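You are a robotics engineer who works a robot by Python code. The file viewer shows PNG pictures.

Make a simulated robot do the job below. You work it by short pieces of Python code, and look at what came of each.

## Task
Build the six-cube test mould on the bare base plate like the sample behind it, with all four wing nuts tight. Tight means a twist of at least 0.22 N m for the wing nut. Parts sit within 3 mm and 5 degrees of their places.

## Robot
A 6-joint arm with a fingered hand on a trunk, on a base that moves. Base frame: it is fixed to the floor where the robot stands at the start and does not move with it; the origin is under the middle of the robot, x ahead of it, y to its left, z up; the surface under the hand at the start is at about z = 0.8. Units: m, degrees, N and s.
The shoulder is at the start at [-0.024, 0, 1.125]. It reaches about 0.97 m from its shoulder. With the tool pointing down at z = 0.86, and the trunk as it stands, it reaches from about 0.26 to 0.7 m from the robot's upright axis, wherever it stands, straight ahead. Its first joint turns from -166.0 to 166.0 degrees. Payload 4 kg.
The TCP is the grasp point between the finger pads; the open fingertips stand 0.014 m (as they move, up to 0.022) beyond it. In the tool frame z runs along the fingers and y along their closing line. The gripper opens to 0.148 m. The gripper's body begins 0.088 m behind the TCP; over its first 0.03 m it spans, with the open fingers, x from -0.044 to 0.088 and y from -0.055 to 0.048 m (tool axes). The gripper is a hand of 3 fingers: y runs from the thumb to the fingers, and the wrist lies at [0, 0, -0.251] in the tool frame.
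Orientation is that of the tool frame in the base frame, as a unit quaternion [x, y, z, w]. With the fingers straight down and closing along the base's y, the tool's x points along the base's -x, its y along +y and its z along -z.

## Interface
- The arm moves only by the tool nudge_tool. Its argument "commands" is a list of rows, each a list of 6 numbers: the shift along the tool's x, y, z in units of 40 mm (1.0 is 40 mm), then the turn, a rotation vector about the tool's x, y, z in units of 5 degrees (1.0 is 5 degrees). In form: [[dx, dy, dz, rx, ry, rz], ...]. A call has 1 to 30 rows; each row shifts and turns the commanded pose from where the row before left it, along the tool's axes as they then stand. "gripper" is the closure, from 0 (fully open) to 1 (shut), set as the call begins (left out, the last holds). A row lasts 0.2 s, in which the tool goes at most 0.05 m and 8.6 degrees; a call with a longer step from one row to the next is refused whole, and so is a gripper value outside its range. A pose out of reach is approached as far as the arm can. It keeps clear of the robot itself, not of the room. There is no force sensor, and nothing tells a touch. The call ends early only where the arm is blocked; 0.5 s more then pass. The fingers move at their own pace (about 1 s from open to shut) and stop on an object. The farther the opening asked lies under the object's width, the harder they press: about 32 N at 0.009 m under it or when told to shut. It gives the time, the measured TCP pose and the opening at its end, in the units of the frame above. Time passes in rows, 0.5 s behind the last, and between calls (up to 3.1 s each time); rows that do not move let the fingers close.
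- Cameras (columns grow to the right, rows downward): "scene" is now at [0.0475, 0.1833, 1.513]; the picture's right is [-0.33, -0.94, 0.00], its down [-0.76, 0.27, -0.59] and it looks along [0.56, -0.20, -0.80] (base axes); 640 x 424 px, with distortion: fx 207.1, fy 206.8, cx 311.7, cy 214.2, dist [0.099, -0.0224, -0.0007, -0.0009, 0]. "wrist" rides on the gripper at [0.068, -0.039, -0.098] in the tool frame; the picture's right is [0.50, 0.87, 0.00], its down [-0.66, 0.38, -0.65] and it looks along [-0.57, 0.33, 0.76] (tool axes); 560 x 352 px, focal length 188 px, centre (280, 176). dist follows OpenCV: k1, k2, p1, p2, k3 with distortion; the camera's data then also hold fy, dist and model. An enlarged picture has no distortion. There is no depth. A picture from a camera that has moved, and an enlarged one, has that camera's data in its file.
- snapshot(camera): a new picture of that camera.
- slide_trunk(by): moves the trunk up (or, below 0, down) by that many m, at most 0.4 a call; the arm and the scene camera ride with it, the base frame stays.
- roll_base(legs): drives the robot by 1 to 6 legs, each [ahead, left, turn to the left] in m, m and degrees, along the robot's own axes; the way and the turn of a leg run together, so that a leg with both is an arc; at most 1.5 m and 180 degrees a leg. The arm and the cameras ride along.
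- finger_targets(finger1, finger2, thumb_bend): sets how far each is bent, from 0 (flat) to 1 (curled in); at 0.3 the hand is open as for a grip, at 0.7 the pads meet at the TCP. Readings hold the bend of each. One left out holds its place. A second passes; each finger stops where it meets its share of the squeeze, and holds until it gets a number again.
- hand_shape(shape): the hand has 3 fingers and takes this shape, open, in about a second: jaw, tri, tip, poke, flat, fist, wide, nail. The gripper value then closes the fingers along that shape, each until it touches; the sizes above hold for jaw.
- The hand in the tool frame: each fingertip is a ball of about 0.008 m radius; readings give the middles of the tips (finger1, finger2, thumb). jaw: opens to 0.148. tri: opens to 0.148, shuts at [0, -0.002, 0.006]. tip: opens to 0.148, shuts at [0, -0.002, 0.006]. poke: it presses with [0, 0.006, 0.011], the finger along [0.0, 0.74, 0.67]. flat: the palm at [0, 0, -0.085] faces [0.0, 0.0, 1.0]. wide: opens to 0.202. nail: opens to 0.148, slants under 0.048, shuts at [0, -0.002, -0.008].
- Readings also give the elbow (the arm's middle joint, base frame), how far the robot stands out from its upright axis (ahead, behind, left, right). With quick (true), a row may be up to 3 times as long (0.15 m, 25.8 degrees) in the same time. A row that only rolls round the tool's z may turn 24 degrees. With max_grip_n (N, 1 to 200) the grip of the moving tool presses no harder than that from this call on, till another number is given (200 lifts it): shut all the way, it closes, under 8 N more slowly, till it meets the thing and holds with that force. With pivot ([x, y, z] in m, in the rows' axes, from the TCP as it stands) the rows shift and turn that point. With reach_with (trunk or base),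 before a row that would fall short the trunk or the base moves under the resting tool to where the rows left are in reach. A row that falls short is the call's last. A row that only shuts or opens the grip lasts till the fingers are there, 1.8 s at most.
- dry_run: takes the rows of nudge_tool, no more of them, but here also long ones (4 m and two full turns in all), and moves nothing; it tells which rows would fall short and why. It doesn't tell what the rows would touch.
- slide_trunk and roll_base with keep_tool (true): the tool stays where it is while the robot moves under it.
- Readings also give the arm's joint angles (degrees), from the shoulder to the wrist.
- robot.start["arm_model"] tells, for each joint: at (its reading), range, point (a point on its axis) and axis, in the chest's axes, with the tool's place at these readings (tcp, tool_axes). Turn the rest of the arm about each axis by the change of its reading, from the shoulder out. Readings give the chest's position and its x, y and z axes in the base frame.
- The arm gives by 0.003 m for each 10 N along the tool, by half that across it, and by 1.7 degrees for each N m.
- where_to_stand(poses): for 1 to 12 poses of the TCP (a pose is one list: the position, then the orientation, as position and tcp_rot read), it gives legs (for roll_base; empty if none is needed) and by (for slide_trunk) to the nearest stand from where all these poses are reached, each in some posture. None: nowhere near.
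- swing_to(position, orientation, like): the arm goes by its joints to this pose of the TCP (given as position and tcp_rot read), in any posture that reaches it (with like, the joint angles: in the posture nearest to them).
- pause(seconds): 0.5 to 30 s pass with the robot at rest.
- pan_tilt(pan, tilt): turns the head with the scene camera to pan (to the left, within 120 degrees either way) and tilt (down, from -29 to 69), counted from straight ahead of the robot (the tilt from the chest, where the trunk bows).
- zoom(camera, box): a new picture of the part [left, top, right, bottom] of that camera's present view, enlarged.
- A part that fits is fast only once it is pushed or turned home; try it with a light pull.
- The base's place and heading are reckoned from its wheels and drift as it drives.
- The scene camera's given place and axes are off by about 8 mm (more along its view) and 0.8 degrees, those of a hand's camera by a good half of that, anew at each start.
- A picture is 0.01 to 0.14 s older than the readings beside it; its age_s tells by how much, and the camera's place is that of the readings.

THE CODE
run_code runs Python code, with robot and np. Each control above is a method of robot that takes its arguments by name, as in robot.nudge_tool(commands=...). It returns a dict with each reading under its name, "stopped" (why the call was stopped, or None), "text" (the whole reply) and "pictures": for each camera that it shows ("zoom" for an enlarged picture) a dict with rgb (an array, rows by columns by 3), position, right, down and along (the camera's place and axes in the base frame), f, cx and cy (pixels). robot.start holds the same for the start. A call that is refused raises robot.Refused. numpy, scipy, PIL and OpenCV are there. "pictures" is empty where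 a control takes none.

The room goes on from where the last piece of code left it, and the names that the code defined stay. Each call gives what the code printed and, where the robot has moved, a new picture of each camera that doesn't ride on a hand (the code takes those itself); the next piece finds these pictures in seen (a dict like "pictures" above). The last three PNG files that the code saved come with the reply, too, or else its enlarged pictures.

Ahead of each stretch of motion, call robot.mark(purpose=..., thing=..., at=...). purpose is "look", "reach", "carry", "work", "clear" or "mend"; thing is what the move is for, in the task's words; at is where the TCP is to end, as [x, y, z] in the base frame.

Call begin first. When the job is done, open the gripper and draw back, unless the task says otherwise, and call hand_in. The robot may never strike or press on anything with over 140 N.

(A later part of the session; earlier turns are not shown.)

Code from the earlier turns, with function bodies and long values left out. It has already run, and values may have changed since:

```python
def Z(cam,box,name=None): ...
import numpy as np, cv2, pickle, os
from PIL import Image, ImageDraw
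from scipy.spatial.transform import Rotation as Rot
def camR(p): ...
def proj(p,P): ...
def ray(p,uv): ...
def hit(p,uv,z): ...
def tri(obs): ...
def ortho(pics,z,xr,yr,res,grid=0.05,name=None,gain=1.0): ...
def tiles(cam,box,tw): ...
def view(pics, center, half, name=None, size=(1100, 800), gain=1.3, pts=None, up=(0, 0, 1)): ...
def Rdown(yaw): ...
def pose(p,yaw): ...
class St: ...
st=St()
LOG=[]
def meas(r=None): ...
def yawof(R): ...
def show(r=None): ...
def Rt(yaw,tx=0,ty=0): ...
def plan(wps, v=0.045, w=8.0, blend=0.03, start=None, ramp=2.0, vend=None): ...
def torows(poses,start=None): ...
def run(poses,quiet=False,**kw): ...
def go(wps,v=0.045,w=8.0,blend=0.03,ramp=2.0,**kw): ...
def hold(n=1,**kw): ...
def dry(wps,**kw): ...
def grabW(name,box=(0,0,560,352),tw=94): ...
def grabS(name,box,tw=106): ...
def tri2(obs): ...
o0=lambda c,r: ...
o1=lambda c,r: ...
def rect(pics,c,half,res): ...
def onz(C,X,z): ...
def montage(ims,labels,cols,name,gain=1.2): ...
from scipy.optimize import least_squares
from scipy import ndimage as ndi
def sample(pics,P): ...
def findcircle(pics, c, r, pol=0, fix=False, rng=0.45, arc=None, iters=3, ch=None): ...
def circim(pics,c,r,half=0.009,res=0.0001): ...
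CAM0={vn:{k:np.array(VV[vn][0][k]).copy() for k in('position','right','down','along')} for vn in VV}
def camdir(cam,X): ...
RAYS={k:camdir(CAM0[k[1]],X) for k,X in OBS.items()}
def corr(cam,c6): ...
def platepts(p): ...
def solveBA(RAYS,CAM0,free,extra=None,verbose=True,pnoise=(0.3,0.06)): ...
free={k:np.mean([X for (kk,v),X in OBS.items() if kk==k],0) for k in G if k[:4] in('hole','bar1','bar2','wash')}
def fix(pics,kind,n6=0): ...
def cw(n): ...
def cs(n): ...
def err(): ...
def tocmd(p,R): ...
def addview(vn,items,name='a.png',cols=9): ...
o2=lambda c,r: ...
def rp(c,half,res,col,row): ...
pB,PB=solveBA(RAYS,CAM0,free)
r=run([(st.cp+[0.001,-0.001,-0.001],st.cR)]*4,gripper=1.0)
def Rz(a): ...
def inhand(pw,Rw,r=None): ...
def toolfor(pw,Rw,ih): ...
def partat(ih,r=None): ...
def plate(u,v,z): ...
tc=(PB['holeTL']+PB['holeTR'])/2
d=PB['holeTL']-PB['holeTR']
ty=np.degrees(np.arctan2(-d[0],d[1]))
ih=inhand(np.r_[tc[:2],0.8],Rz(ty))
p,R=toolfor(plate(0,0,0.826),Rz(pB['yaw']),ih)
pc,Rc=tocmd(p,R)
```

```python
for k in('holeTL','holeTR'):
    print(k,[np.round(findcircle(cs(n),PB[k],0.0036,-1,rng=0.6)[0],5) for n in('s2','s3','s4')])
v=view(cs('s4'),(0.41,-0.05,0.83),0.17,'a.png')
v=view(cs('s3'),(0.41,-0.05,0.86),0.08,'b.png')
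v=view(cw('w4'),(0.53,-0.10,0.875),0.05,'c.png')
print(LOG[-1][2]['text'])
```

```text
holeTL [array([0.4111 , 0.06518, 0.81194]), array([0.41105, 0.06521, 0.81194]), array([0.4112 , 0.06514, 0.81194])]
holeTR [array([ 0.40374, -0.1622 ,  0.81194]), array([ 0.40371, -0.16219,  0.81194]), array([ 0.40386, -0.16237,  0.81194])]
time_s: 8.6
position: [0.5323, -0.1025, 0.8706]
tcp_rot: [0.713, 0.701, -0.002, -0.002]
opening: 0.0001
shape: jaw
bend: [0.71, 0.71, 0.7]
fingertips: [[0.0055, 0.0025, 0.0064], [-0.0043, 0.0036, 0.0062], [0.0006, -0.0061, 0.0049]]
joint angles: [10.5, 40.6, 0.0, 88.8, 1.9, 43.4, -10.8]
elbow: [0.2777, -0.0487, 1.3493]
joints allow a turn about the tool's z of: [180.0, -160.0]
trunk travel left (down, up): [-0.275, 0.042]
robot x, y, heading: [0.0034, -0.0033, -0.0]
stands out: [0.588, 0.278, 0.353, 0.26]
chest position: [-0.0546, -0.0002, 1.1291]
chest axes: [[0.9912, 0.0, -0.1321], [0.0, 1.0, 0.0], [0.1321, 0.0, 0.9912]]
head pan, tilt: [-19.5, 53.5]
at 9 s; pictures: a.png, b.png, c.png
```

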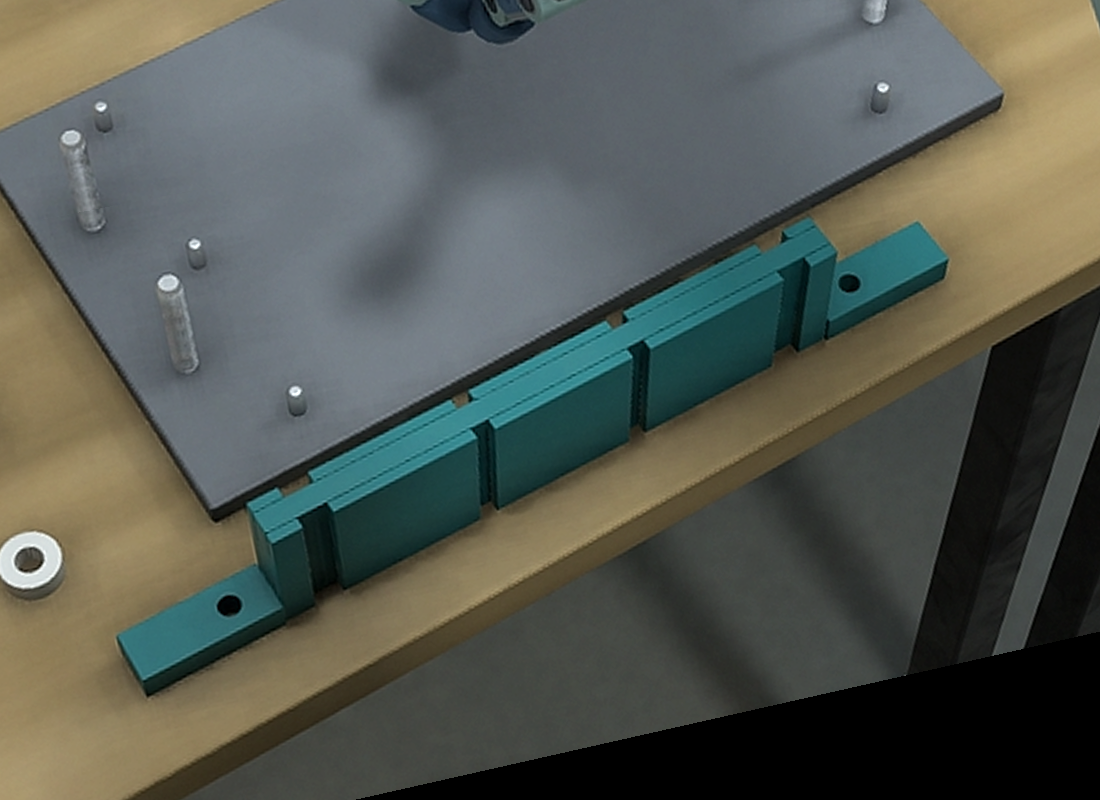

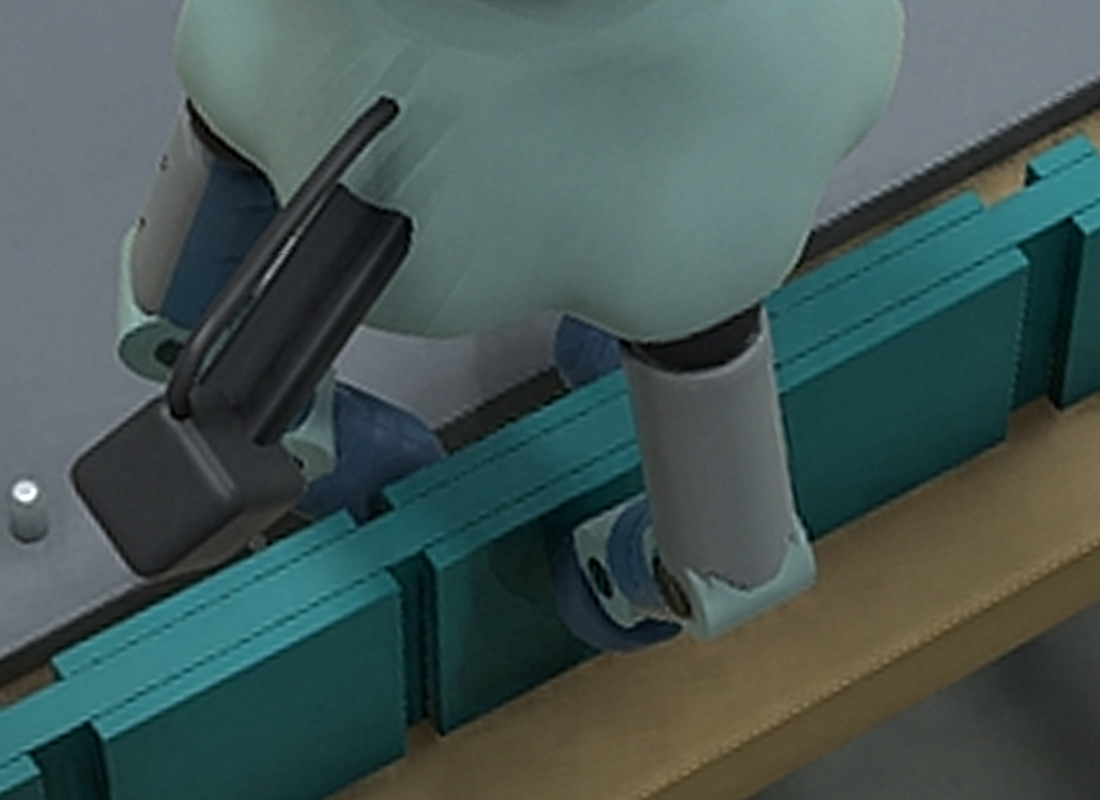

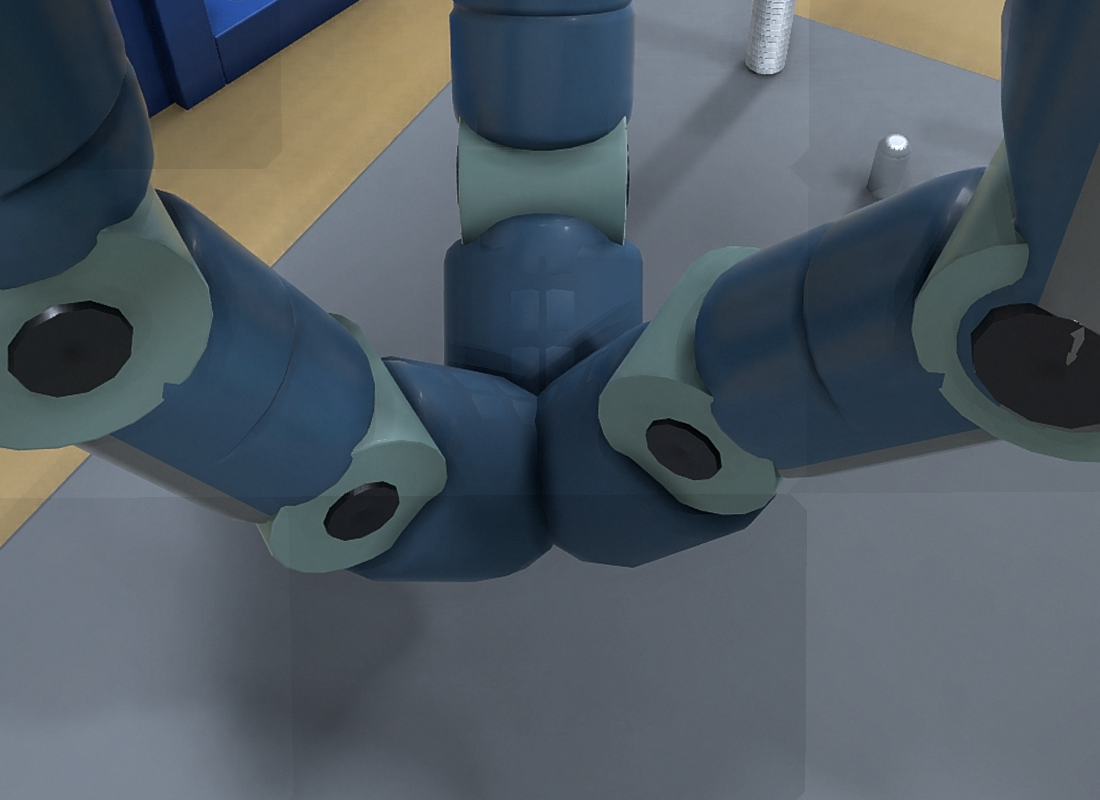

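```python
R=Rt(-91.86); p=np.r_[tc[:2]+[0.0001,-0.0001],0.834]+R.apply([0,0.0052,0])
robot.mark(purpose="mend",thing="teal middle wall",at=list(map(float,p)))
e2,eR2=np.array([-0.0011,0.0,-0.0016]),Rot.from_rotvec(np.radians([-0.08,-0.08,0]))
pc,Rc=p-e2,eR2.inv()*R
go([(st.cp+[-0.02,0.005,0.018],st.cR),(pc+[0,0,0.055],Rc),(pc,Rc)],v=0.035,blend=0.015,gripper=0.6)
print(p)
r=hold(1,gripper=1.0)
r=hold(3)
grabW('w5',(150,0,450,260))
v=view(cw('w5'),(0.41,-0.05,0.84),0.06,'b.png')
```

```text
t 10.7 stop=None pos [ 0.4127 -0.049   0.8354] yaw -91.94 zax [-0.0028  0.     -1.    ] open 0.0599
   meas-cmd mm [-1.  -0.3 -0.2] deg [-0.08  0.08 -0.08] bend [0.54, 0.54, 0.54] tips [[0.0335, 0.0191, 0.0053], [-0.0328, 0.0184, 0.0049], [0.0004, -0.0383, 0.0054]]
   q [6.3, 32.3, 0.0, 116.9, 2.0, 23.5, -6.1] chest [-0.0545, -0.0002, 1.1291] base [0.0034, -0.0033, -0.0]
[ 0.41263441 -0.04869885  0.834     ]
t 12.8 stop=None pos [ 0.4137 -0.0484  0.8363] yaw -91.94 zax [-0.0028  0.     -1.    ] open 0.0206
   meas-cmd mm [-0.   0.3  0.7] deg [-0.08  0.08 -0.08] bend [0.65, 0.65, 0.63] tips [[0.0151, 0.0094, 0.0055], [-0.0142, 0.0087, 0.0072], [-0.0009, -0.0218, 0.0069]]
   q [6.4, 32.4, 0.0, 116.7, 2.0, 23.5, -6.2] chest [-0.0543, -0.0003, 1.1291] base [0.0034, -0.0033, -0.0]
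t 13.9 stop=None pos [ 0.4134 -0.0499  0.8347] yaw -91.94 zax [-0.0028  0.     -1.    ] open 0.0184
   meas-cmd mm [-0.3 -1.2 -0.9] deg [-0.08  0.08 -0.08] bend [0.71, 0.71, 0.63] tips [[0.0068, 0.0065, 0.002], [-0.0029, 0.0072, 0.004], [-0.0001, -0.019, 0.0039]]
   q [6.4, 32.5, 0.0, 116.7, 2.0, 23.4, -6.1] chest [-0.0541, -0.0003, 1.1291] base [0.0034, -0.0033, -0.0]
at 14 s; pictures: scene, b.png
```

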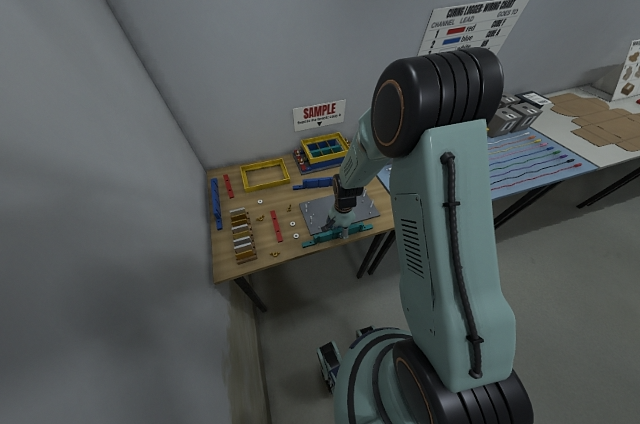

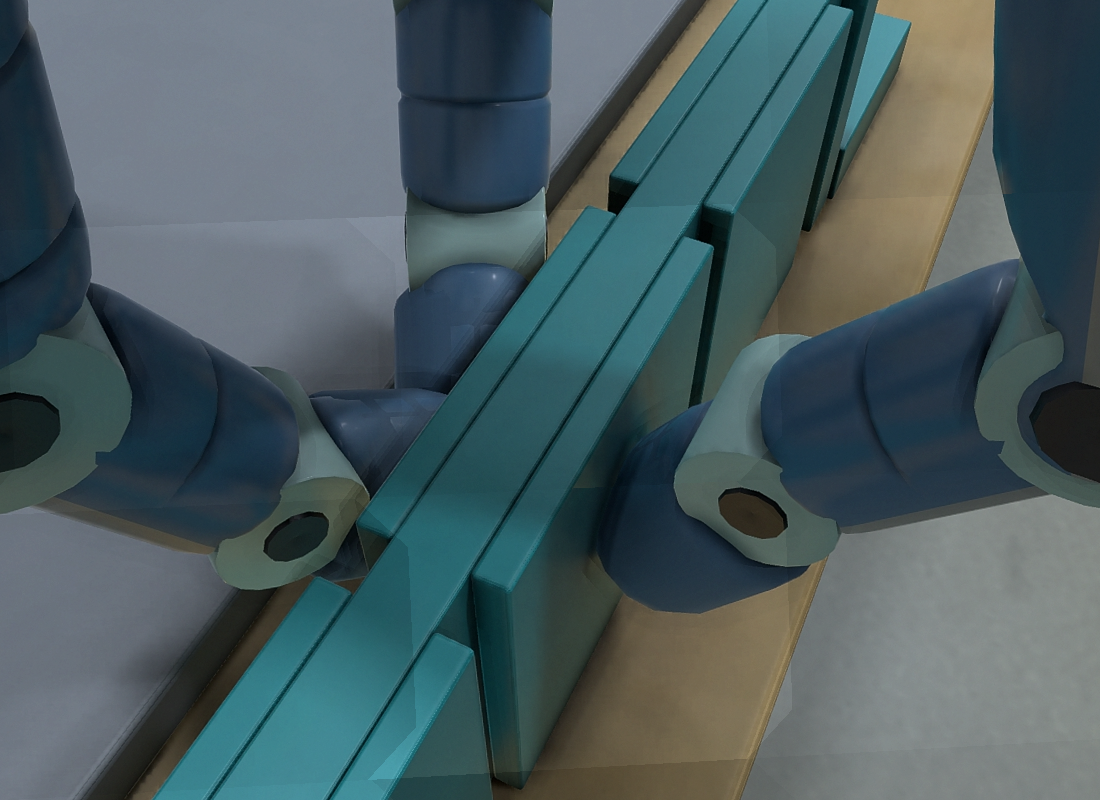

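```python
grabS('s5',[280,170,400,270])
for k in('holeTL','holeTR'):
    print(k,[np.round(findcircle(cs(n),PB[k],0.0036,-1,rng=0.8)[0],5) for n in('s4','s5')])
robot.mark(purpose="carry",thing="teal middle wall",at=[0.5315,-0.102,0.845])
go([(st.cp+[0,0,0.012],st.cR)],v=0.008,ramp=1)
grabW('w6',(150,0,450,260)); grabS('s6',[280,170,400,270])
v=view(cw('w6'),(0.41,-0.05,0.852),0.06,'b.png')
v=view(cs('s6'),(0.41,-0.05,0.83),0.17,'a.png')
```

```text
holeTL [array([0.41119, 0.06513, 0.81194]), array([0.41118, 0.06525, 0.81194])]
holeTR [array([ 0.40387, -0.16238,  0.81194]), array([ 0.40377, -0.16219,  0.81194])]
t 15.0 stop=None pos [ 0.413  -0.049   0.8476] yaw -91.94 zax [-0.0014 -0.0014 -1.    ] open 0.0179
   meas-cmd mm [-0.7 -0.3  0. ] deg [-0.16  0.   -0.08] bend [0.71, 0.71, 0.63] tips [[0.0068, 0.0065, 0.002], [-0.0029, 0.0072, 0.004], [-0.0009, -0.0192, 0.0055]]
   q [6.3, 30.6, 0.0, 117.1, 1.8, 24.9, -5.9] chest [-0.054, -0.0003, 1.1291] base [0.0034, -0.0033, -0.0]
at 15 s; pictures: scene, b.png, a.png
```

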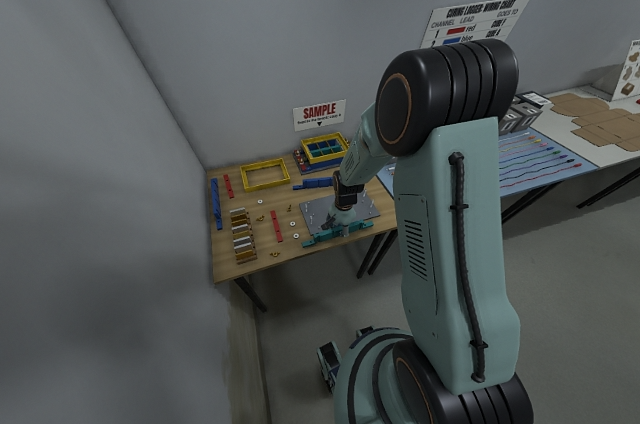

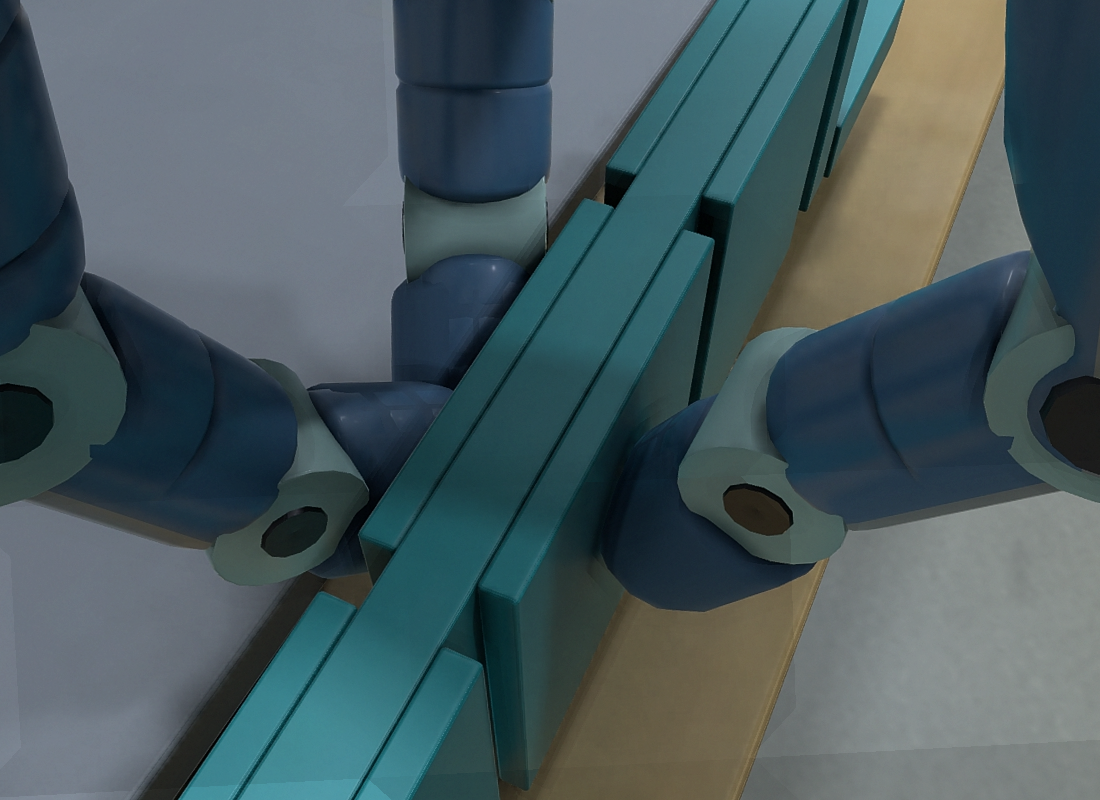

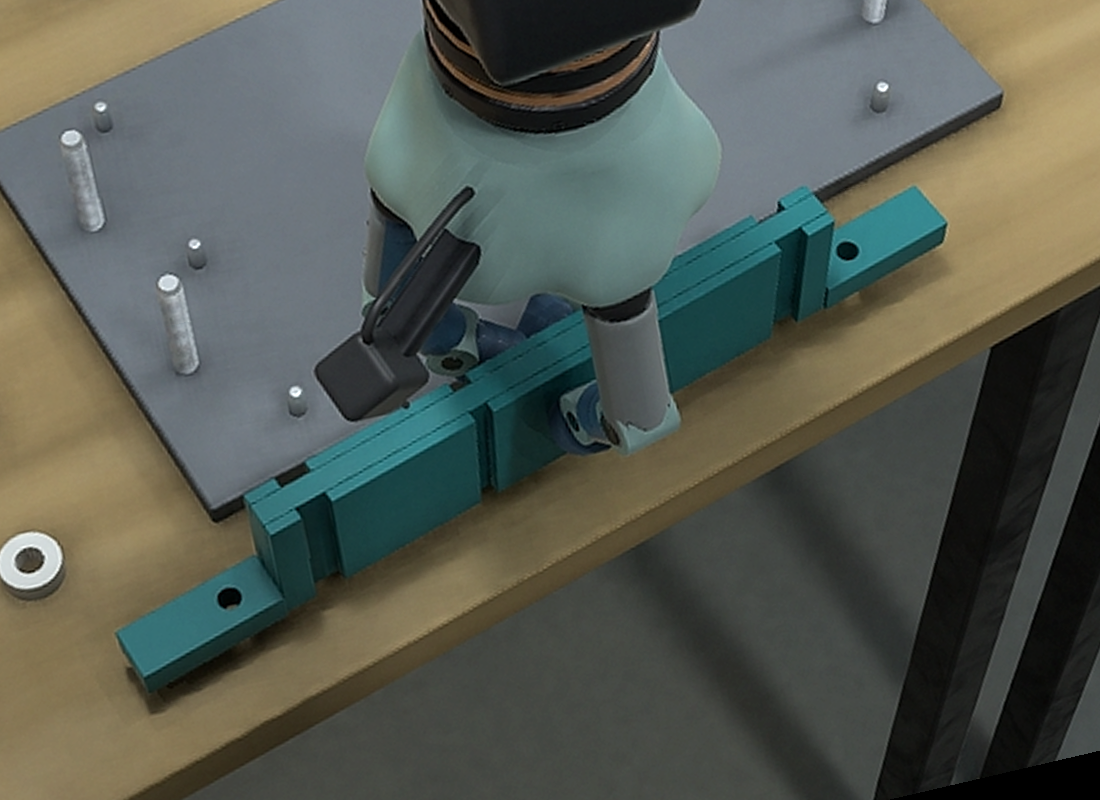

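```python
def box(u0,u1,v0,v1,w0,w1): return (np.array([u0,v0,w0])/1e3,np.array([u1,v1,w1])/1e3)
def boxedges(b,step=0.003,margin=0.0012):
    lo,hi=b; X=[];T=[]
    for a in range(3):
        o=[i for i in range(3) if i!=a]; L=hi[a]-lo[a]-2*margin
        if L<=0: continue
        ts=np.linspace(lo[a]+margin,hi[a]-margin,max(2,int(L/step)))
        for c0 in(lo[o[0]],hi[o[0]]):
            for c1 in(lo[o[1]],hi[o[1]]):
                x=np.zeros((len(ts),3)); x[:,a]=ts; x[:,o[0]]=c0; x[:,o[1]]=c1; X.append(x); T.append(np.tile(np.eye(3)[a],(len(ts),1)))
    return np.vstack(X),np.vstack(T)
def inside(boxes,X):
    m=np.zeros(X.shape[:-1],bool)
    for lo,hi in boxes: m|=((X>lo)&(X<hi)).all(-1)
    return m
def mkmodel(boxes,circles=(),step=0.003,hue=None):
    X=[];T=[]
    for b in boxes:
        x,t=boxedges(b,step)
        # keep convex edges only: exactly one of four quadrants filled
        a=np.roll(t,1,1);c=np.roll(t,2,1); n=sum(inside(boxes,x+2e-4*(i*a+j*c)).astype(int) for i in(-1,1) for j in(-1,1))
        X.append(x[n==1]);T.append(t[n==1])
    for (u,v,w,r) in circles:
        A=np.radians(np.arange(0,360,12.0)); X.append(np.c_[u+r*np.cos(A),v+r*np.sin(A),np.full(len(A),w)]/1e3); T.append(np.c_[-np.sin(A),np.cos(A),0*A])
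    return {'X':np.vstack(X),'T':np.vstack(T),'boxes':list(boxes),'hue':hue}
def occluded(boxes,X,C,eps=1.5e-4):
    d=C-X; m=np.zeros(len(X),bool)
    with np.errstate(divide='ignore',invalid='ignore'):
        for lo,hi in boxes:
            t0=(lo+eps-X)/d;t1=(hi-eps-X)/d; tn=np.nanmax(np.minimum(t0,t1),1); tf=np.nanmin(np.maximum(t0,t1),1)
            m|=(tn<tf)&(tf>0)&(tn<1)
    return m
HUE={'teal':lambda h,s,v:(h>82)&(h<99)&(s>110),'blue':lambda h,s,v:(h>106)&(h<119)&(s>150),'red':lambda h,s,v:((h<8)|(h>172))&(s>120),
     'yellow':lambda h,s,v:(h>20)&(h<32)&(s>170),'brass':lambda h,s,v:(h>12)&(h<30)&(s>165)}
def measure_edges(model,pics,p,R,w,occ=(),gmin=1.2):
    C=pics[0]['position']; X=model['X'];T=model['T']
    vis=~occluded(model['boxes'],X,R.inv().apply(C-p))
    Xw=p+R.apply(X)
    for (bx,pp,RR) in occ: vis&=~occluded(bx,RR.inv().apply(Xw-pp),RR.inv().apply(C-pp))
    idx=np.where(vis)[0]; Xw=Xw[idx]; Tw=R.apply(T[idx])
    n=np.cross(Tw,Xw-C); D=np.linalg.norm(Xw-C,axis=1); sn=np.linalg.norm(n,axis=1)/D; n/=np.linalg.norm(n,axis=1,keepdims=True)+1e-12
    px=D/max(q['f'] for q in pics); W=np.maximum(w,3*px)
    s=np.linspace(-1,1,49)[None]*W[:,None]
    ims=[sample(pics,Xw[:,None]+s[...,None]*n[:,None]+k*0.0005*Tw[:,None]) for k in(-1,0,1)]
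    im=np.mean(ims,0); valid=(ims[1].sum(2)>0).all(1)&(sn>0.25)
    sig=float(np.clip(np.median(0.9*px/(W/24)),1.0,6))
    g=np.linalg.norm(ndi.gaussian_filter1d(im,sig,axis=1,order=1,mode='nearest'),axis=2)*sig
    gw=g*np.exp(-0.5*(np.linspace(-1,1,49)/0.9)**2)[None]
    j=np.clip(gw.argmax(1),1,47); i=np.arange(len(j)); gm=g[i,j]
    den=g[i,j-1]-2*gm+g[i,j+1]; dj=np.where(den<-1e-9,0.5*(g[i,j-1]-g[i,j+1])/np.minimum(den,-1e-9),0).clip(-1,1)
    so=s[i,j]+dj*W/24; ok=valid&(gm>gmin)&(j>1)&(j<47)
    if model['hue']:
        hsv=cv2.cvtColor(im.astype(np.uint8),cv2.COLOR_RGB2HSV).astype(int); m=HUE[model['hue']](hsv[...,0],hsv[...,1],hsv[...,2])
        k=int(np.ceil(2.5*sig)); ok&=m[i,np.clip(j-k,0,48)]|m[i,np.clip(j+k,0,48)]
    return idx[ok],n[ok],(Xw+so[:,None]*n)[ok],np.hypot(0.00012,0.3*px[ok])
def fitpose(model,views,p,R,ws=(0.004,0.002,0.001,0.0006),dof=(1,1,1,1,1,1),occ=(),prior=None,verbose=True,vw=None):
    p=np.array(p,float); dof=np.array(dof,bool); p00,R00=p.copy(),R
    for w in ws:
        E=[measure_edges(model,v,p,R,w,occ) for v in views]
        def app(x):
            f=np.zeros(6); f[dof]=x; return p+f[:3]/1e3,Rot.from_rotvec(np.radians(f[3:]))*R
        def res(x):
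            pp,RR=app(x); r=[((pp+RR.apply(model['X'][i])-Y)*n).sum(1)/np.maximum(sg,w/6)*(vw[k] if vw else 1) for k,(i,n,Y,sg) in enumerate(E) if len(i)]
            r=np.concatenate(r); r=np.sign(r)*np.sqrt(np.log1p(r**2))
            if prior is not None: r=np.r_[r,np.r_[(pp-p00)*1e3,np.degrees((RR*R00.inv()).as_rotvec())]/np.array(prior)]
            return r
        s=least_squares(res,np.zeros(dof.sum())); p,R=app(s.x)
    if verbose:
        out=[]
        for i,n,Y,sg in E:
            r=((p+R.apply(model['X'][i])-Y)*n).sum(1) if len(i) else np.zeros(1); out.append('%d pts med %.2f mm'%(len(i),np.median(np.abs(r))*1e3))
        print('fit pos',np.round(p*1e3,2),'rpy',np.round(R.as_euler('xyz',degrees=True),2),out,'sd',np.round(np.sqrt(np.diag(np.linalg.pinv(s.jac.T@s.jac))),2))
    return p,R
def overlay(pics,items,center,half,name=None,size=(1100,800),gain=1.4):
    v=view(pics,center,half,size=size,gain=gain); I=Image.fromarray(v['rgb']); d=ImageDraw.Draw(I)
    for model,p,R in items:
        X=model['X'][~occluded(model['boxes'],model['X'],R.inv().apply(v['position']-p))]
        for u in proj(v,p+R.apply(X)): d.ellipse([u[0]-1,u[1]-1,u[0]+1,u[1]+1],fill=(255,40,200))
    if name: I.save(name)
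    return np.array(I)
PAN=[(-98,-88),(-78,-30),(-24,24),(30,78),(88,98)]
TEAL=mkmodel([box(-4,4,-98,98,0,50)]+[box(3.9,8,a,b,0,50) for a,b in PAN]+[box(-8,-3.9,a,b,0,50) for a,b in PAN]+[box(-8,8,97.9,146,0,12),box(-8,8,-146,-97.9,0,12)],[(0,114,12,3.6),(0,-114,12,3.6)],hue='teal')
t0=np.r_[tc[:2],0.8]
for vs in (['s2'],['s5']): fitpose(TEAL,[cs(n) for n in vs],t0,Rz(ty))
for vs in ('w1','w2','w3','w5'): fitpose(TEAL,[cw(vs)],t0,Rz(ty))
pw,Rw=fitpose(TEAL,[cs('s6')],t0+[0,0,0.012],Rot.from_euler('xyz',[-2,0,ty],degrees=True),ws=(0.006,0.004,0.002,0.001,0.0006))
pw,Rw=fitpose(TEAL,[cw('w6')],pw,Rw)
pw,Rw=fitpose(TEAL,[cw('w6'),cs('s6')],pw,Rw)
overlay(cs('s6'),[(TEAL,pw,Rw)],pw+[0,0,0.03],0.17,'a.png');overlay(cw('w6'),[(TEAL,pw,Rw)],pw+[0,0,0.04],0.09,'b.png');
```

```text
fit pos [403.84 -46.   807.91] rpy [-0.43 -0.85 -2.13] ['433 pts med 0.19 mm'] sd [0.15 0.12 0.3  0.07 0.06 0.04]
fit pos [403.73 -45.82 808.27] rpy [-0.39 -0.82 -2.1 ] ['426 pts med 0.17 mm'] sd [0.15 0.12 0.3  0.07 0.06 0.04]
fit pos [408.99 -52.81 796.05] rpy [-2.59 -0.76 -2.32] ['226 pts med 0.08 mm'] sd [0.07 0.2  0.27 0.12 0.07 0.03]
fit pos [409.81 -50.14 797.94] rpy [-1.32 -2.37 -2.41] ['222 pts med 0.13 mm'] sd [0.07 0.1  0.1  0.06 0.07 0.03]
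fit pos [407.72 -47.47 798.69] rpy [-1.01  0.02 -2.26] ['227 pts med 0.11 mm'] sd [0.09 0.14 0.15 0.07 0.09 0.03]
fit pos [408.61 -48.48 797.77] rpy [-0.95  0.14 -2.23] ['229 pts med 0.12 mm'] sd [0.07 0.11 0.11 0.06 0.08 0.03]
fit pos [403.62 -45.63 821.23] rpy [-1.61 -1.27 -0.6 ] ['449 pts med 0.20 mm'] sd [0.15 0.12 0.29 0.07 0.06 0.04]
fit pos [413.13 -54.4  812.52] rpy [-3.06 -9.17 -2.58] ['154 pts med 0.24 mm'] sd [0.05 0.14 0.15 0.1  0.08 0.03]
fit pos [410.74 -50.36 811.51] rpy [-3.6  -3.8  -1.88] ['174 pts med 0.24 mm', '426 pts med 0.52 mm'] sd [0.06 0.06 0.08 0.05 0.08 0.03]
at 15 s; pictures: a.png, b.png
```

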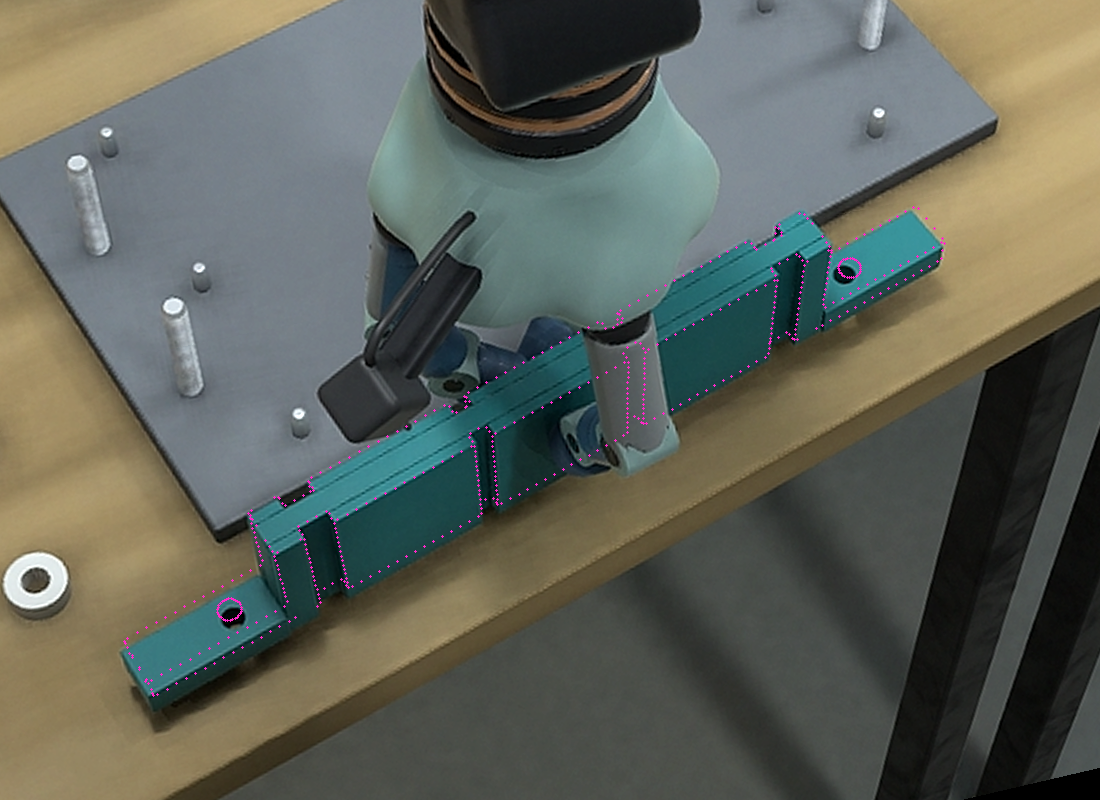

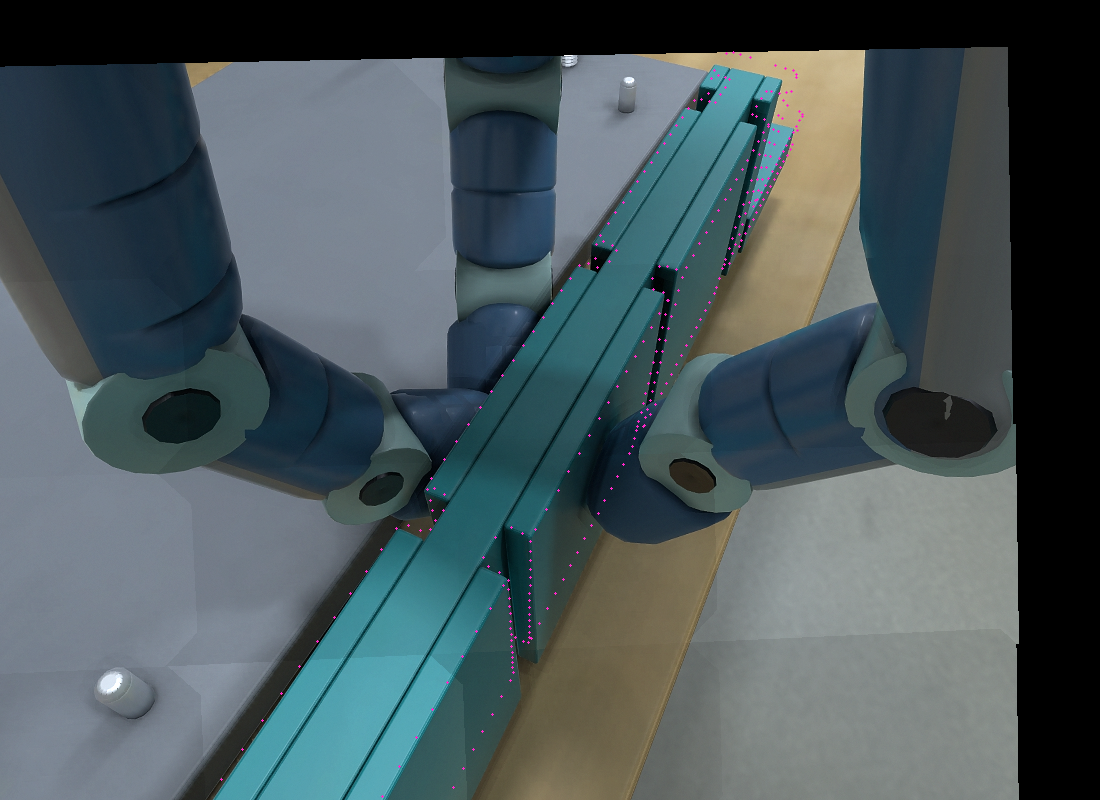

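```python
overlay(cs('s0'),[(TEAL,t0,Rz(ty))],t0+[0,0,0.02],0.15,'a.png',size=(1300,800));overlay(cw('w1'),[(TEAL,t0,Rz(ty))],t0+[0,0,0.03],0.07,'b.png');overlay(cw('w2'),[(TEAL,t0,Rz(ty))],t0+[0,0,0.04],0.07,'c.png');
```

```text
at 15 s; pictures: a.png, b.png, c.png
```

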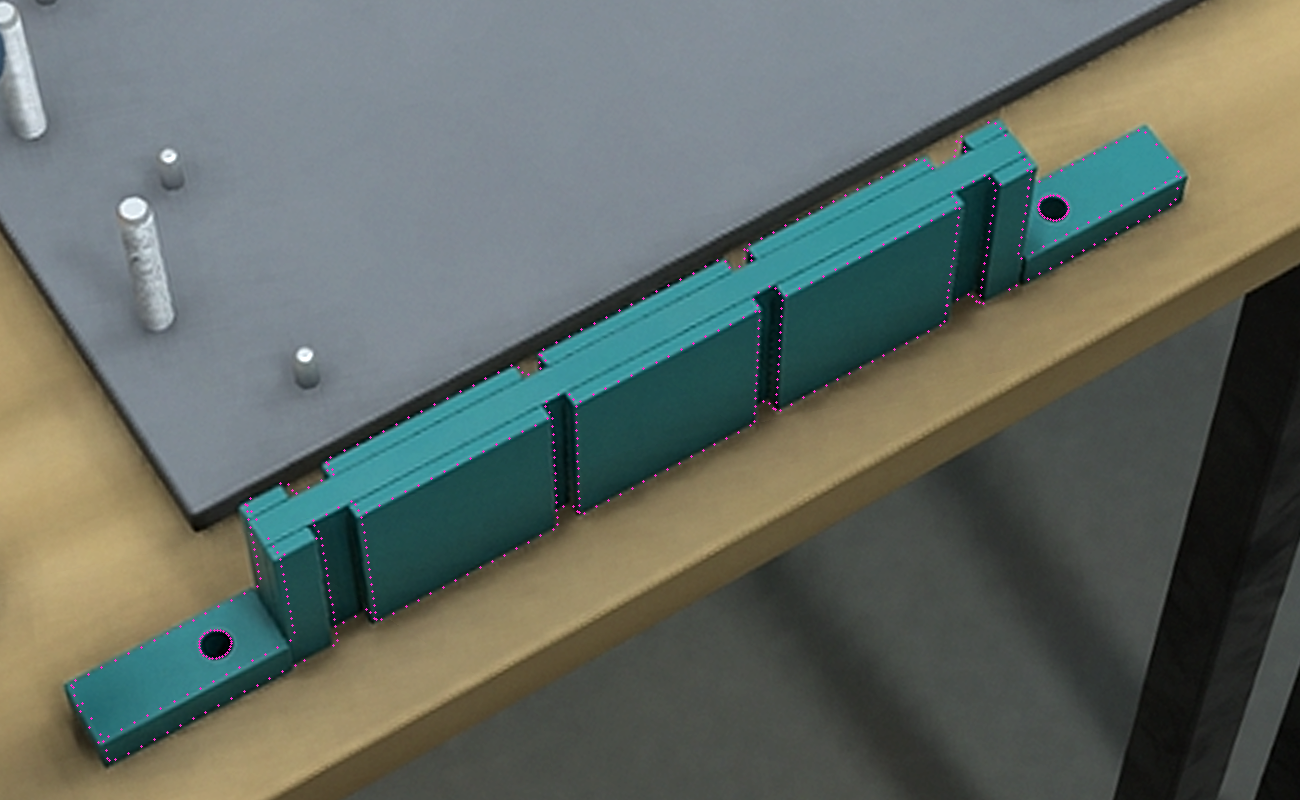

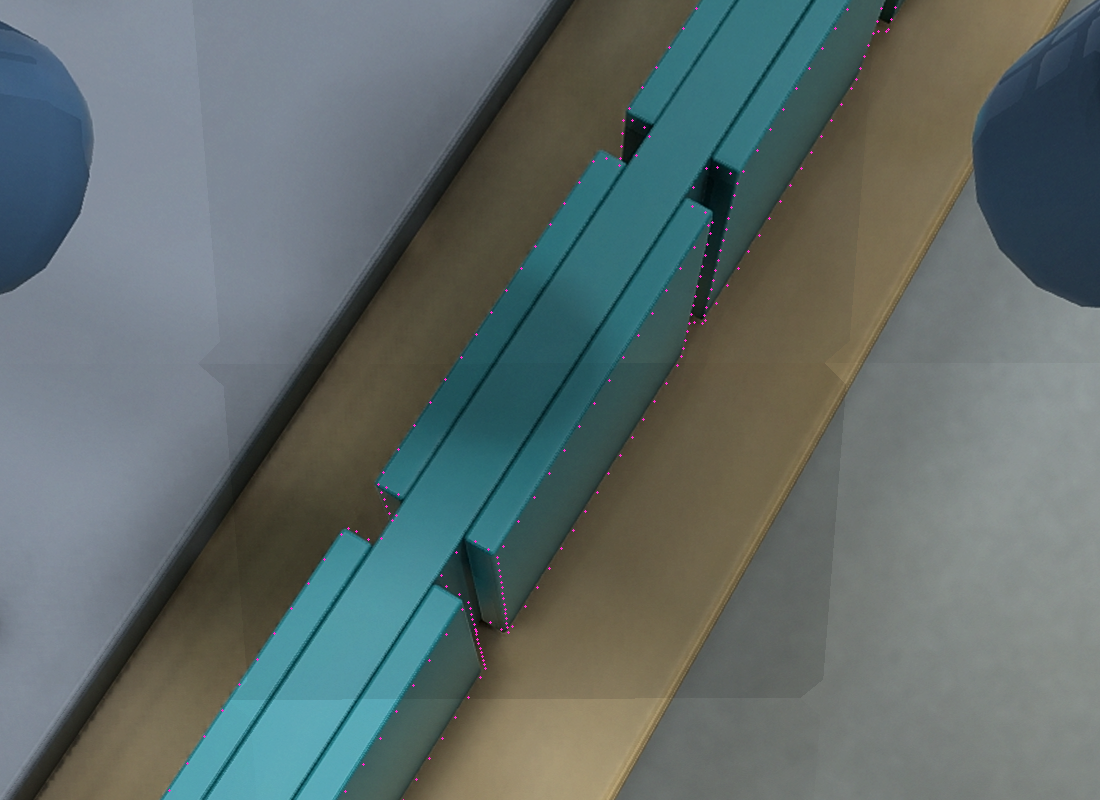

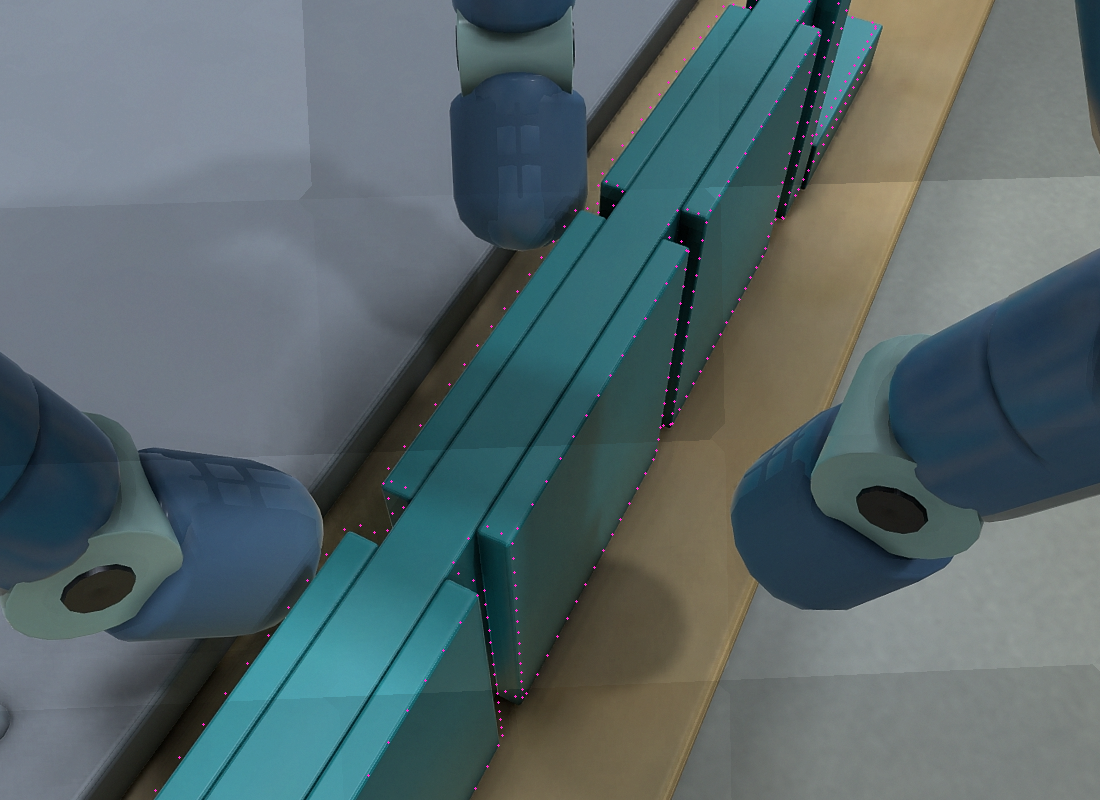

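```python
def prof(pics,A,B,n=None,side=None,wid=0.0008):
    A=np.array(A,float);B=np.array(B,float); L=np.linalg.norm(B-A); n=n or int(L/0.00004)
    t=np.linspace(0,1,n); d=(B-A)/L; s=np.cross(d,[0,0,1]) if side is None else np.array(side,float)
    P=A+t[None,:,None]*(B-A)+np.linspace(-wid,wid,9)[:,None,None]*s
    return t*L,sample(pics,P).astype(float).mean(0)
def edges1(pics,A,B,sig=0.00015,th=3,**kw):
    t,im=prof(pics,A,B,**kw); k=sig/(t[1]-t[0]); g=np.linalg.norm(ndi.gaussian_filter1d(im,k,axis=0,order=1,mode='nearest'),axis=1)*k
    pk=[i for i in range(1,len(g)-1) if g[i]>=g[i-1] and g[i]>g[i+1] and g[i]>th]
    return [(t[i],g[i]) for i in pk]
def loc(p,R): return lambda u,v,w: p+R.apply(np.array([u,v,w])/1e3)
L=loc(t0,Rz(ty))
for vn,pics,sg in(('s0',cs('s0'),0.0004),('s2',cs('s2'),0.0004),('w1',cw('w1'),0.00015),('w2',cw('w2'),0.00015)):
    for u in(6,-6):
        print(vn,u,[(round(t*1e3-105,1),int(g)) for t,g in edges1(pics,L(u,-105,50),L(u,105,50),sg,th=6)])
    print(vn,'across',[(round(t*1e3-12,1),int(g)) for t,g in edges1(pics,L(-12,-54,50),L(12,-54,50),sg,th=2,wid=0.004)])
for vn,pics,sg in(('s0',cs('s0'),0.0004),('w0',cw('w0'),0.0002)):
    print(vn,'foot',[(round(t*1e3+120,1),int(g)) for t,g in edges1(pics,L(0,120,12),L(0,155,12),sg,th=3)],[(round(-t*1e3-120,1),int(g)) for t,g in edges1(pics,L(0,-120,12),L(0,-155,12),sg,th=3)])
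    print(vn,'foot across',[(round(t*1e3-20,1),int(g)) for t,g in edges1(pics,L(-20,130,12),L(12,130,12),sg,th=2,wid=0.004)])
```

```text
s0 6 [(np.float64(-99.5), 16), (np.float64(-89.2), 42), (np.float64(-87.8), 32), (np.float64(-79.1), 15), (np.float64(-30.4), 40), (np.float64(-29.1), 23), (np.float64(-24.2), 24), (np.float64(24.6), 42), (np.float64(25.8), 19), (np.float64(30.7), 25), (np.float64(79.4), 38), (np.float64(80.6), 10), (np.float64(89.6), 32), (np.float64(99.8), 30)]
s0 -6 [(np.float64(-99.4), 19), (np.float64(-89.1), 42), (np.float64(-79.1), 38), (np.float64(-30.4), 48), (np.float64(-24.2), 43), (np.float64(24.6), 46), (np.float64(30.7), 45), (np.float64(79.4), 46), (np.float64(89.4), 43), (np.float64(99.7), 28), (np.float64(104.2), 21)]
s0 across [(np.float64(-9.4), 4), (np.float64(-8.1), 33), (np.float64(-6.8), 4), (np.float64(-4.7), 15), (np.float64(-3.6), 15), (np.float64(-2.5), 2), (np.float64(3.3), 11), (np.float64(4.4), 12), (np.float64(7.7), 29), (np.float64(9.5), 10), (np.float64(10.7), 2)]
s2 6 [(np.float64(-99.6), 15), (np.float64(-89.4), 44), (np.float64(-88.0), 32), (np.float64(-86.3), 7), (np.float64(-79.3), 13), (np.float64(-40.8), 6), (np.float64(-39.7), 19), (np.float64(-20.9), 7), (np.float64(-19.4), 10), (np.float64(-17.0), 12), (np.float64(24.3), 19), (np.float64(25.4), 6), (np.float64(30.5), 23), (np.float64(79.2), 32), (np.float64(80.2), 12), (np.float64(89.4), 25), (np.float64(99.7), 26), (np.float64(101.2), 8)]
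s2 -6 [(np.float64(-99.6), 23), (np.float64(-89.3), 45), (np.float64(-79.2), 36), (np.float64(-78.1), 6), (np.float64(-36.5), 17), (np.float64(-13.1), 10), (np.float64(24.4), 28), (np.float64(25.6), 6), (np.float64(30.5), 27), (np.float64(79.3), 44), (np.float64(89.4), 41), (np.float64(99.5), 22), (np.float64(104.2), 21)]
s2 across [(np.float64(-9.4), 2), (np.float64(-8.1), 18), (np.float64(-6.9), 3), (np.float64(-4.6), 11), (np.float64(-3.5), 11), (np.float64(-2.4), 2), (np.float64(3.3), 8), (np.float64(4.5), 8), (np.float64(7.7), 13), (np.float64(9.5), 13), (np.float64(10.9), 8)]
w1 6 [(np.float64(-100.1), 18), (np.float64(-89.8), 28), (np.float64(-80.4), 6), (np.float64(-79.7), 16), (np.float64(-30.7), 20), (np.float64(-24.7), 19), (np.float64(24.2), 18), (np.float64(30.3), 28), (np.float64(79.0), 23), (np.float64(79.4), 23), (np.float64(87.1), 6), (np.float64(88.0), 15)]
w1 -6 [(np.float64(-89.8), 26), (np.float64(-79.7), 39), (np.float64(-30.7), 21), (np.float64(-24.7), 38), (np.float64(24.2), 20), (np.float64(30.3), 29), (np.float64(79.0), 24), (np.float64(80.4), 11), (np.float64(80.9), 11)]
w1 across [(np.float64(-11.8), 3), (np.float64(-7.3), 12), (np.float64(-3.9), 23), (np.float64(-3.4), 25), (np.float64(4.2), 19), (np.float64(4.6), 20), (np.float64(8.0), 12), (np.float64(8.3), 12)]
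w2 6 [(np.float64(-98.2), 16), (np.float64(-88.0), 20), (np.float64(-87.4), 13), (np.float64(-78.0), 18), (np.float64(-29.5), 16), (np.float64(-23.4), 12), (np.float64(25.0), 10), (np.float64(31.0), 29), (np.float64(79.6), 23), (np.float64(88.4), 9), (np.float64(89.5), 21), (np.float64(91.4), 24)]
w2 -6 [(np.float64(-98.2), 15), (np.float64(-88.4), 7), (np.float64(-87.9), 23), (np.float64(-87.4), 12), (np.float64(-78.0), 42), (np.float64(-29.5), 21), (np.float64(-23.4), 42), (np.float64(25.0), 14), (np.float64(31.0), 24), (np.float64(79.6), 28), (np.float64(84.4), 8)]
w2 across [(np.float64(-11.8), 4), (np.float64(-7.9), 14), (np.float64(-4.5), 21), (np.float64(-4.0), 22), (np.float64(3.5), 19), (np.float64(3.9), 22), (np.float64(4.3), 2), (np.float64(7.5), 29), (np.float64(11.6), 14)]
s0 foot [(np.float64(147.5), 16), (np.float64(149.6), 7), (np.float64(151.1), 7), (np.float64(153.2), 4)] [(np.float64(-147.3), 18)]
s0 foot across [(np.float64(-16.3), 6), (np.float64(-14.7), 24), (np.float64(-13.4), 4), (np.float64(-11.3), 2), (np.float64(-9.1), 28), (np.float64(-7.8), 3), (np.float64(8.8), 15)]
w0 foot [(np.float64(147.3), 12), (np.float64(148.5), 12), (np.float64(150.4), 7), (np.float64(151.4), 4), (np.float64(151.9), 4), (np.float64(153.1), 4)] []
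w0 foot across [(np.float64(-11.2), 8), (np.float64(-10.3), 13), (np.float64(-9.8), 6), (np.float64(-8.7), 24), (np.float64(8.7), 19)]
at 15 s; pictures: none, as the robot has not moved
```

```python
PAN=[(-99.5,-89.5),(-79.4,-30.5),(-24.5,24.5),(30.5,79.4),(89.5,99.5)]
TEAL=mkmodel([box(-4,4,-99.5,99.5,0,49.9)]+[box(3.9,7.9,a,b,0,49.9) for a,b in PAN]+[box(-7.9,-3.9,a,b,0,49.9) for a,b in PAN]+[box(-8.9,8.9,99.4,147.4,0,12),box(-8.9,8.9,-147.4,-99.4,0,12)],[(0,113.8,12,3.6),(0,-113.8,12,3.6)],hue='teal')
def fitpose(model,views,p,R,ws=(0.004,0.002,0.001,0.0006),dof=(1,1,1,1,1,1),occ=(),prior=None,verbose=True,slack=None,full=False):
    p=np.array(p,float); dof=np.array(dof,bool); p00,R00=p.copy(),R; nd=dof.sum()
    slack=slack or [0]*len(views); sl=[k for k in range(len(views)) if slack[k]>0]; off=np.zeros((len(views),3))
    for w in ws:
        E=[measure_edges(model,v,p+off[k],R,w,occ) for k,v in enumerate(views)]
        def app(x):
            f=np.zeros(6); f[dof]=x[:nd]; o=np.zeros((len(views),3)); o[sl]=x[nd:].reshape(-1,3)/1e3
            return p+f[:3]/1e3,Rot.from_rotvec(np.radians(f[3:]))*R,o
        def res(x):
            pp,RR,o=app(x); r=[((pp+o[k]+RR.apply(model['X'][i])-Y)*n).sum(1)/np.maximum(sg,w/6) for k,(i,n,Y,sg) in enumerate(E) if len(i)]
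            r=np.concatenate(r); r=np.sign(r)*np.sqrt(np.log1p(r**2))*0.4
            for k in sl: r=np.r_[r,o[k]*1e3/slack[k]]
            if prior is not None: r=np.r_[r,np.r_[(pp-p00)*1e3,np.degrees((RR*R00.inv()).as_rotvec())]/np.array(prior)]
            return r
        s=least_squares(res,np.r_[np.zeros(nd),off[sl].ravel()*1e3]); p,R,off=app(s.x)
    if verbose:
        out=[]
        for k,(i,n,Y,sg) in enumerate(E):
            r=((p+off[k]+R.apply(model['X'][i])-Y)*n).sum(1) if len(i) else np.zeros(1); out.append('%d pts med %.2f'%(len(i),np.median(np.abs(r))*1e3))
        print('fit pos',np.round(p*1e3,2),'rpy',np.round(R.as_euler('xyz',degrees=True),2),out,'sd',np.round(np.sqrt(np.diag(np.linalg.pinv(s.jac.T@s.jac)))[:nd],2),'off',np.round(off[sl]*1e3,2).tolist())
    return (p,R,off) if full else (p,R)
for vs in (['s2'],['s5']): fitpose(TEAL,[cs(n) for n in vs],t0,Rz(ty),ws=(0.002,0.001,0.0006))
for vs in ('w1','w2','w3','w5'): fitpose(TEAL,[cw(vs)],t0,Rz(ty),ws=(0.002,0.001,0.0006,0.0004))
pw,Rw=fitpose(TEAL,[cs('s6')],t0+[0,0,0.012],Rot.from_euler('xyz',[-2,0,ty],degrees=True),ws=(0.006,0.004,0.002,0.001,0.0006),prior=[1,1,1,9,9,9])
pw1,Rw1=fitpose(TEAL,[cw('w6')],pw,Rw,ws=(0.003,0.003,0.002,0.002,0.001,0.001,0.0006,0.0004))
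pw,Rw,off=fitpose(TEAL,[cw('w6'),cs('s6')],pw1,Rw1,slack=[0.6,0],ws=(0.002,0.002,0.001,0.0006,0.0004),full=True)
overlay(cs('s6'),[(TEAL,pw,Rw)],pw+[0,0,0.03],0.17,'a.png');overlay(cw('w6'),[(TEAL,pw+off[0],Rw)],pw+[0,0,0.04],0.09,'b.png');
```

```text
fit pos [407.9  -48.82 799.17] rpy [-0.03 -0.22 -1.87] ['433 pts med 0.09'] sd [0.41 0.33 0.81 0.15 0.13 0.08] off []
fit pos [408.05 -48.85 799.01] rpy [-0.07 -0.23 -1.89] ['426 pts med 0.09'] sd [0.43 0.35 0.85 0.15 0.13 0.08] off []
fit pos [407.74 -48.95 799.85] rpy [-0.24  0.03 -1.92] ['229 pts med 0.05'] sd [0.15 0.14 0.26 0.12 0.18 0.04] off []
fit pos [407.29 -48.19 799.4 ] rpy [-0.04  0.12 -1.94] ['243 pts med 0.05'] sd [0.13 0.12 0.14 0.09 0.15 0.04] off []
fit pos [407.52 -46.7  799.37] rpy [-0.14  0.02 -1.95] ['230 pts med 0.05'] sd [0.15 0.14 0.16 0.09 0.18 0.04] off []
fit pos [408.48 -47.83 798.42] rpy [-0.14  0.06 -1.91] ['233 pts med 0.05'] sd [0.14 0.16 0.16 0.09 0.17 0.05] off []
fit pos [407.8  -48.52 812.44] rpy [-1.23 -0.68 -0.36] ['446 pts med 0.10'] sd [0.29 0.23 0.56 0.12 0.13 0.07] off []
fit pos [408.04 -47.44 812.09] rpy [-1.21 -0.31 -0.44] ['239 pts med 0.05'] sd [0.14 0.21 0.2  0.1  0.15 0.05] off []
fit pos [408.01 -48.74 811.9 ] rpy [-1.35 -0.53 -0.46] ['240 pts med 0.08', '441 pts med 0.10'] sd [0.22 0.17 0.42 0.08 0.1  0.04] off [[0.27, 1.01, -0.01]]
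at 15 s; pictures: a.png, b.png
```

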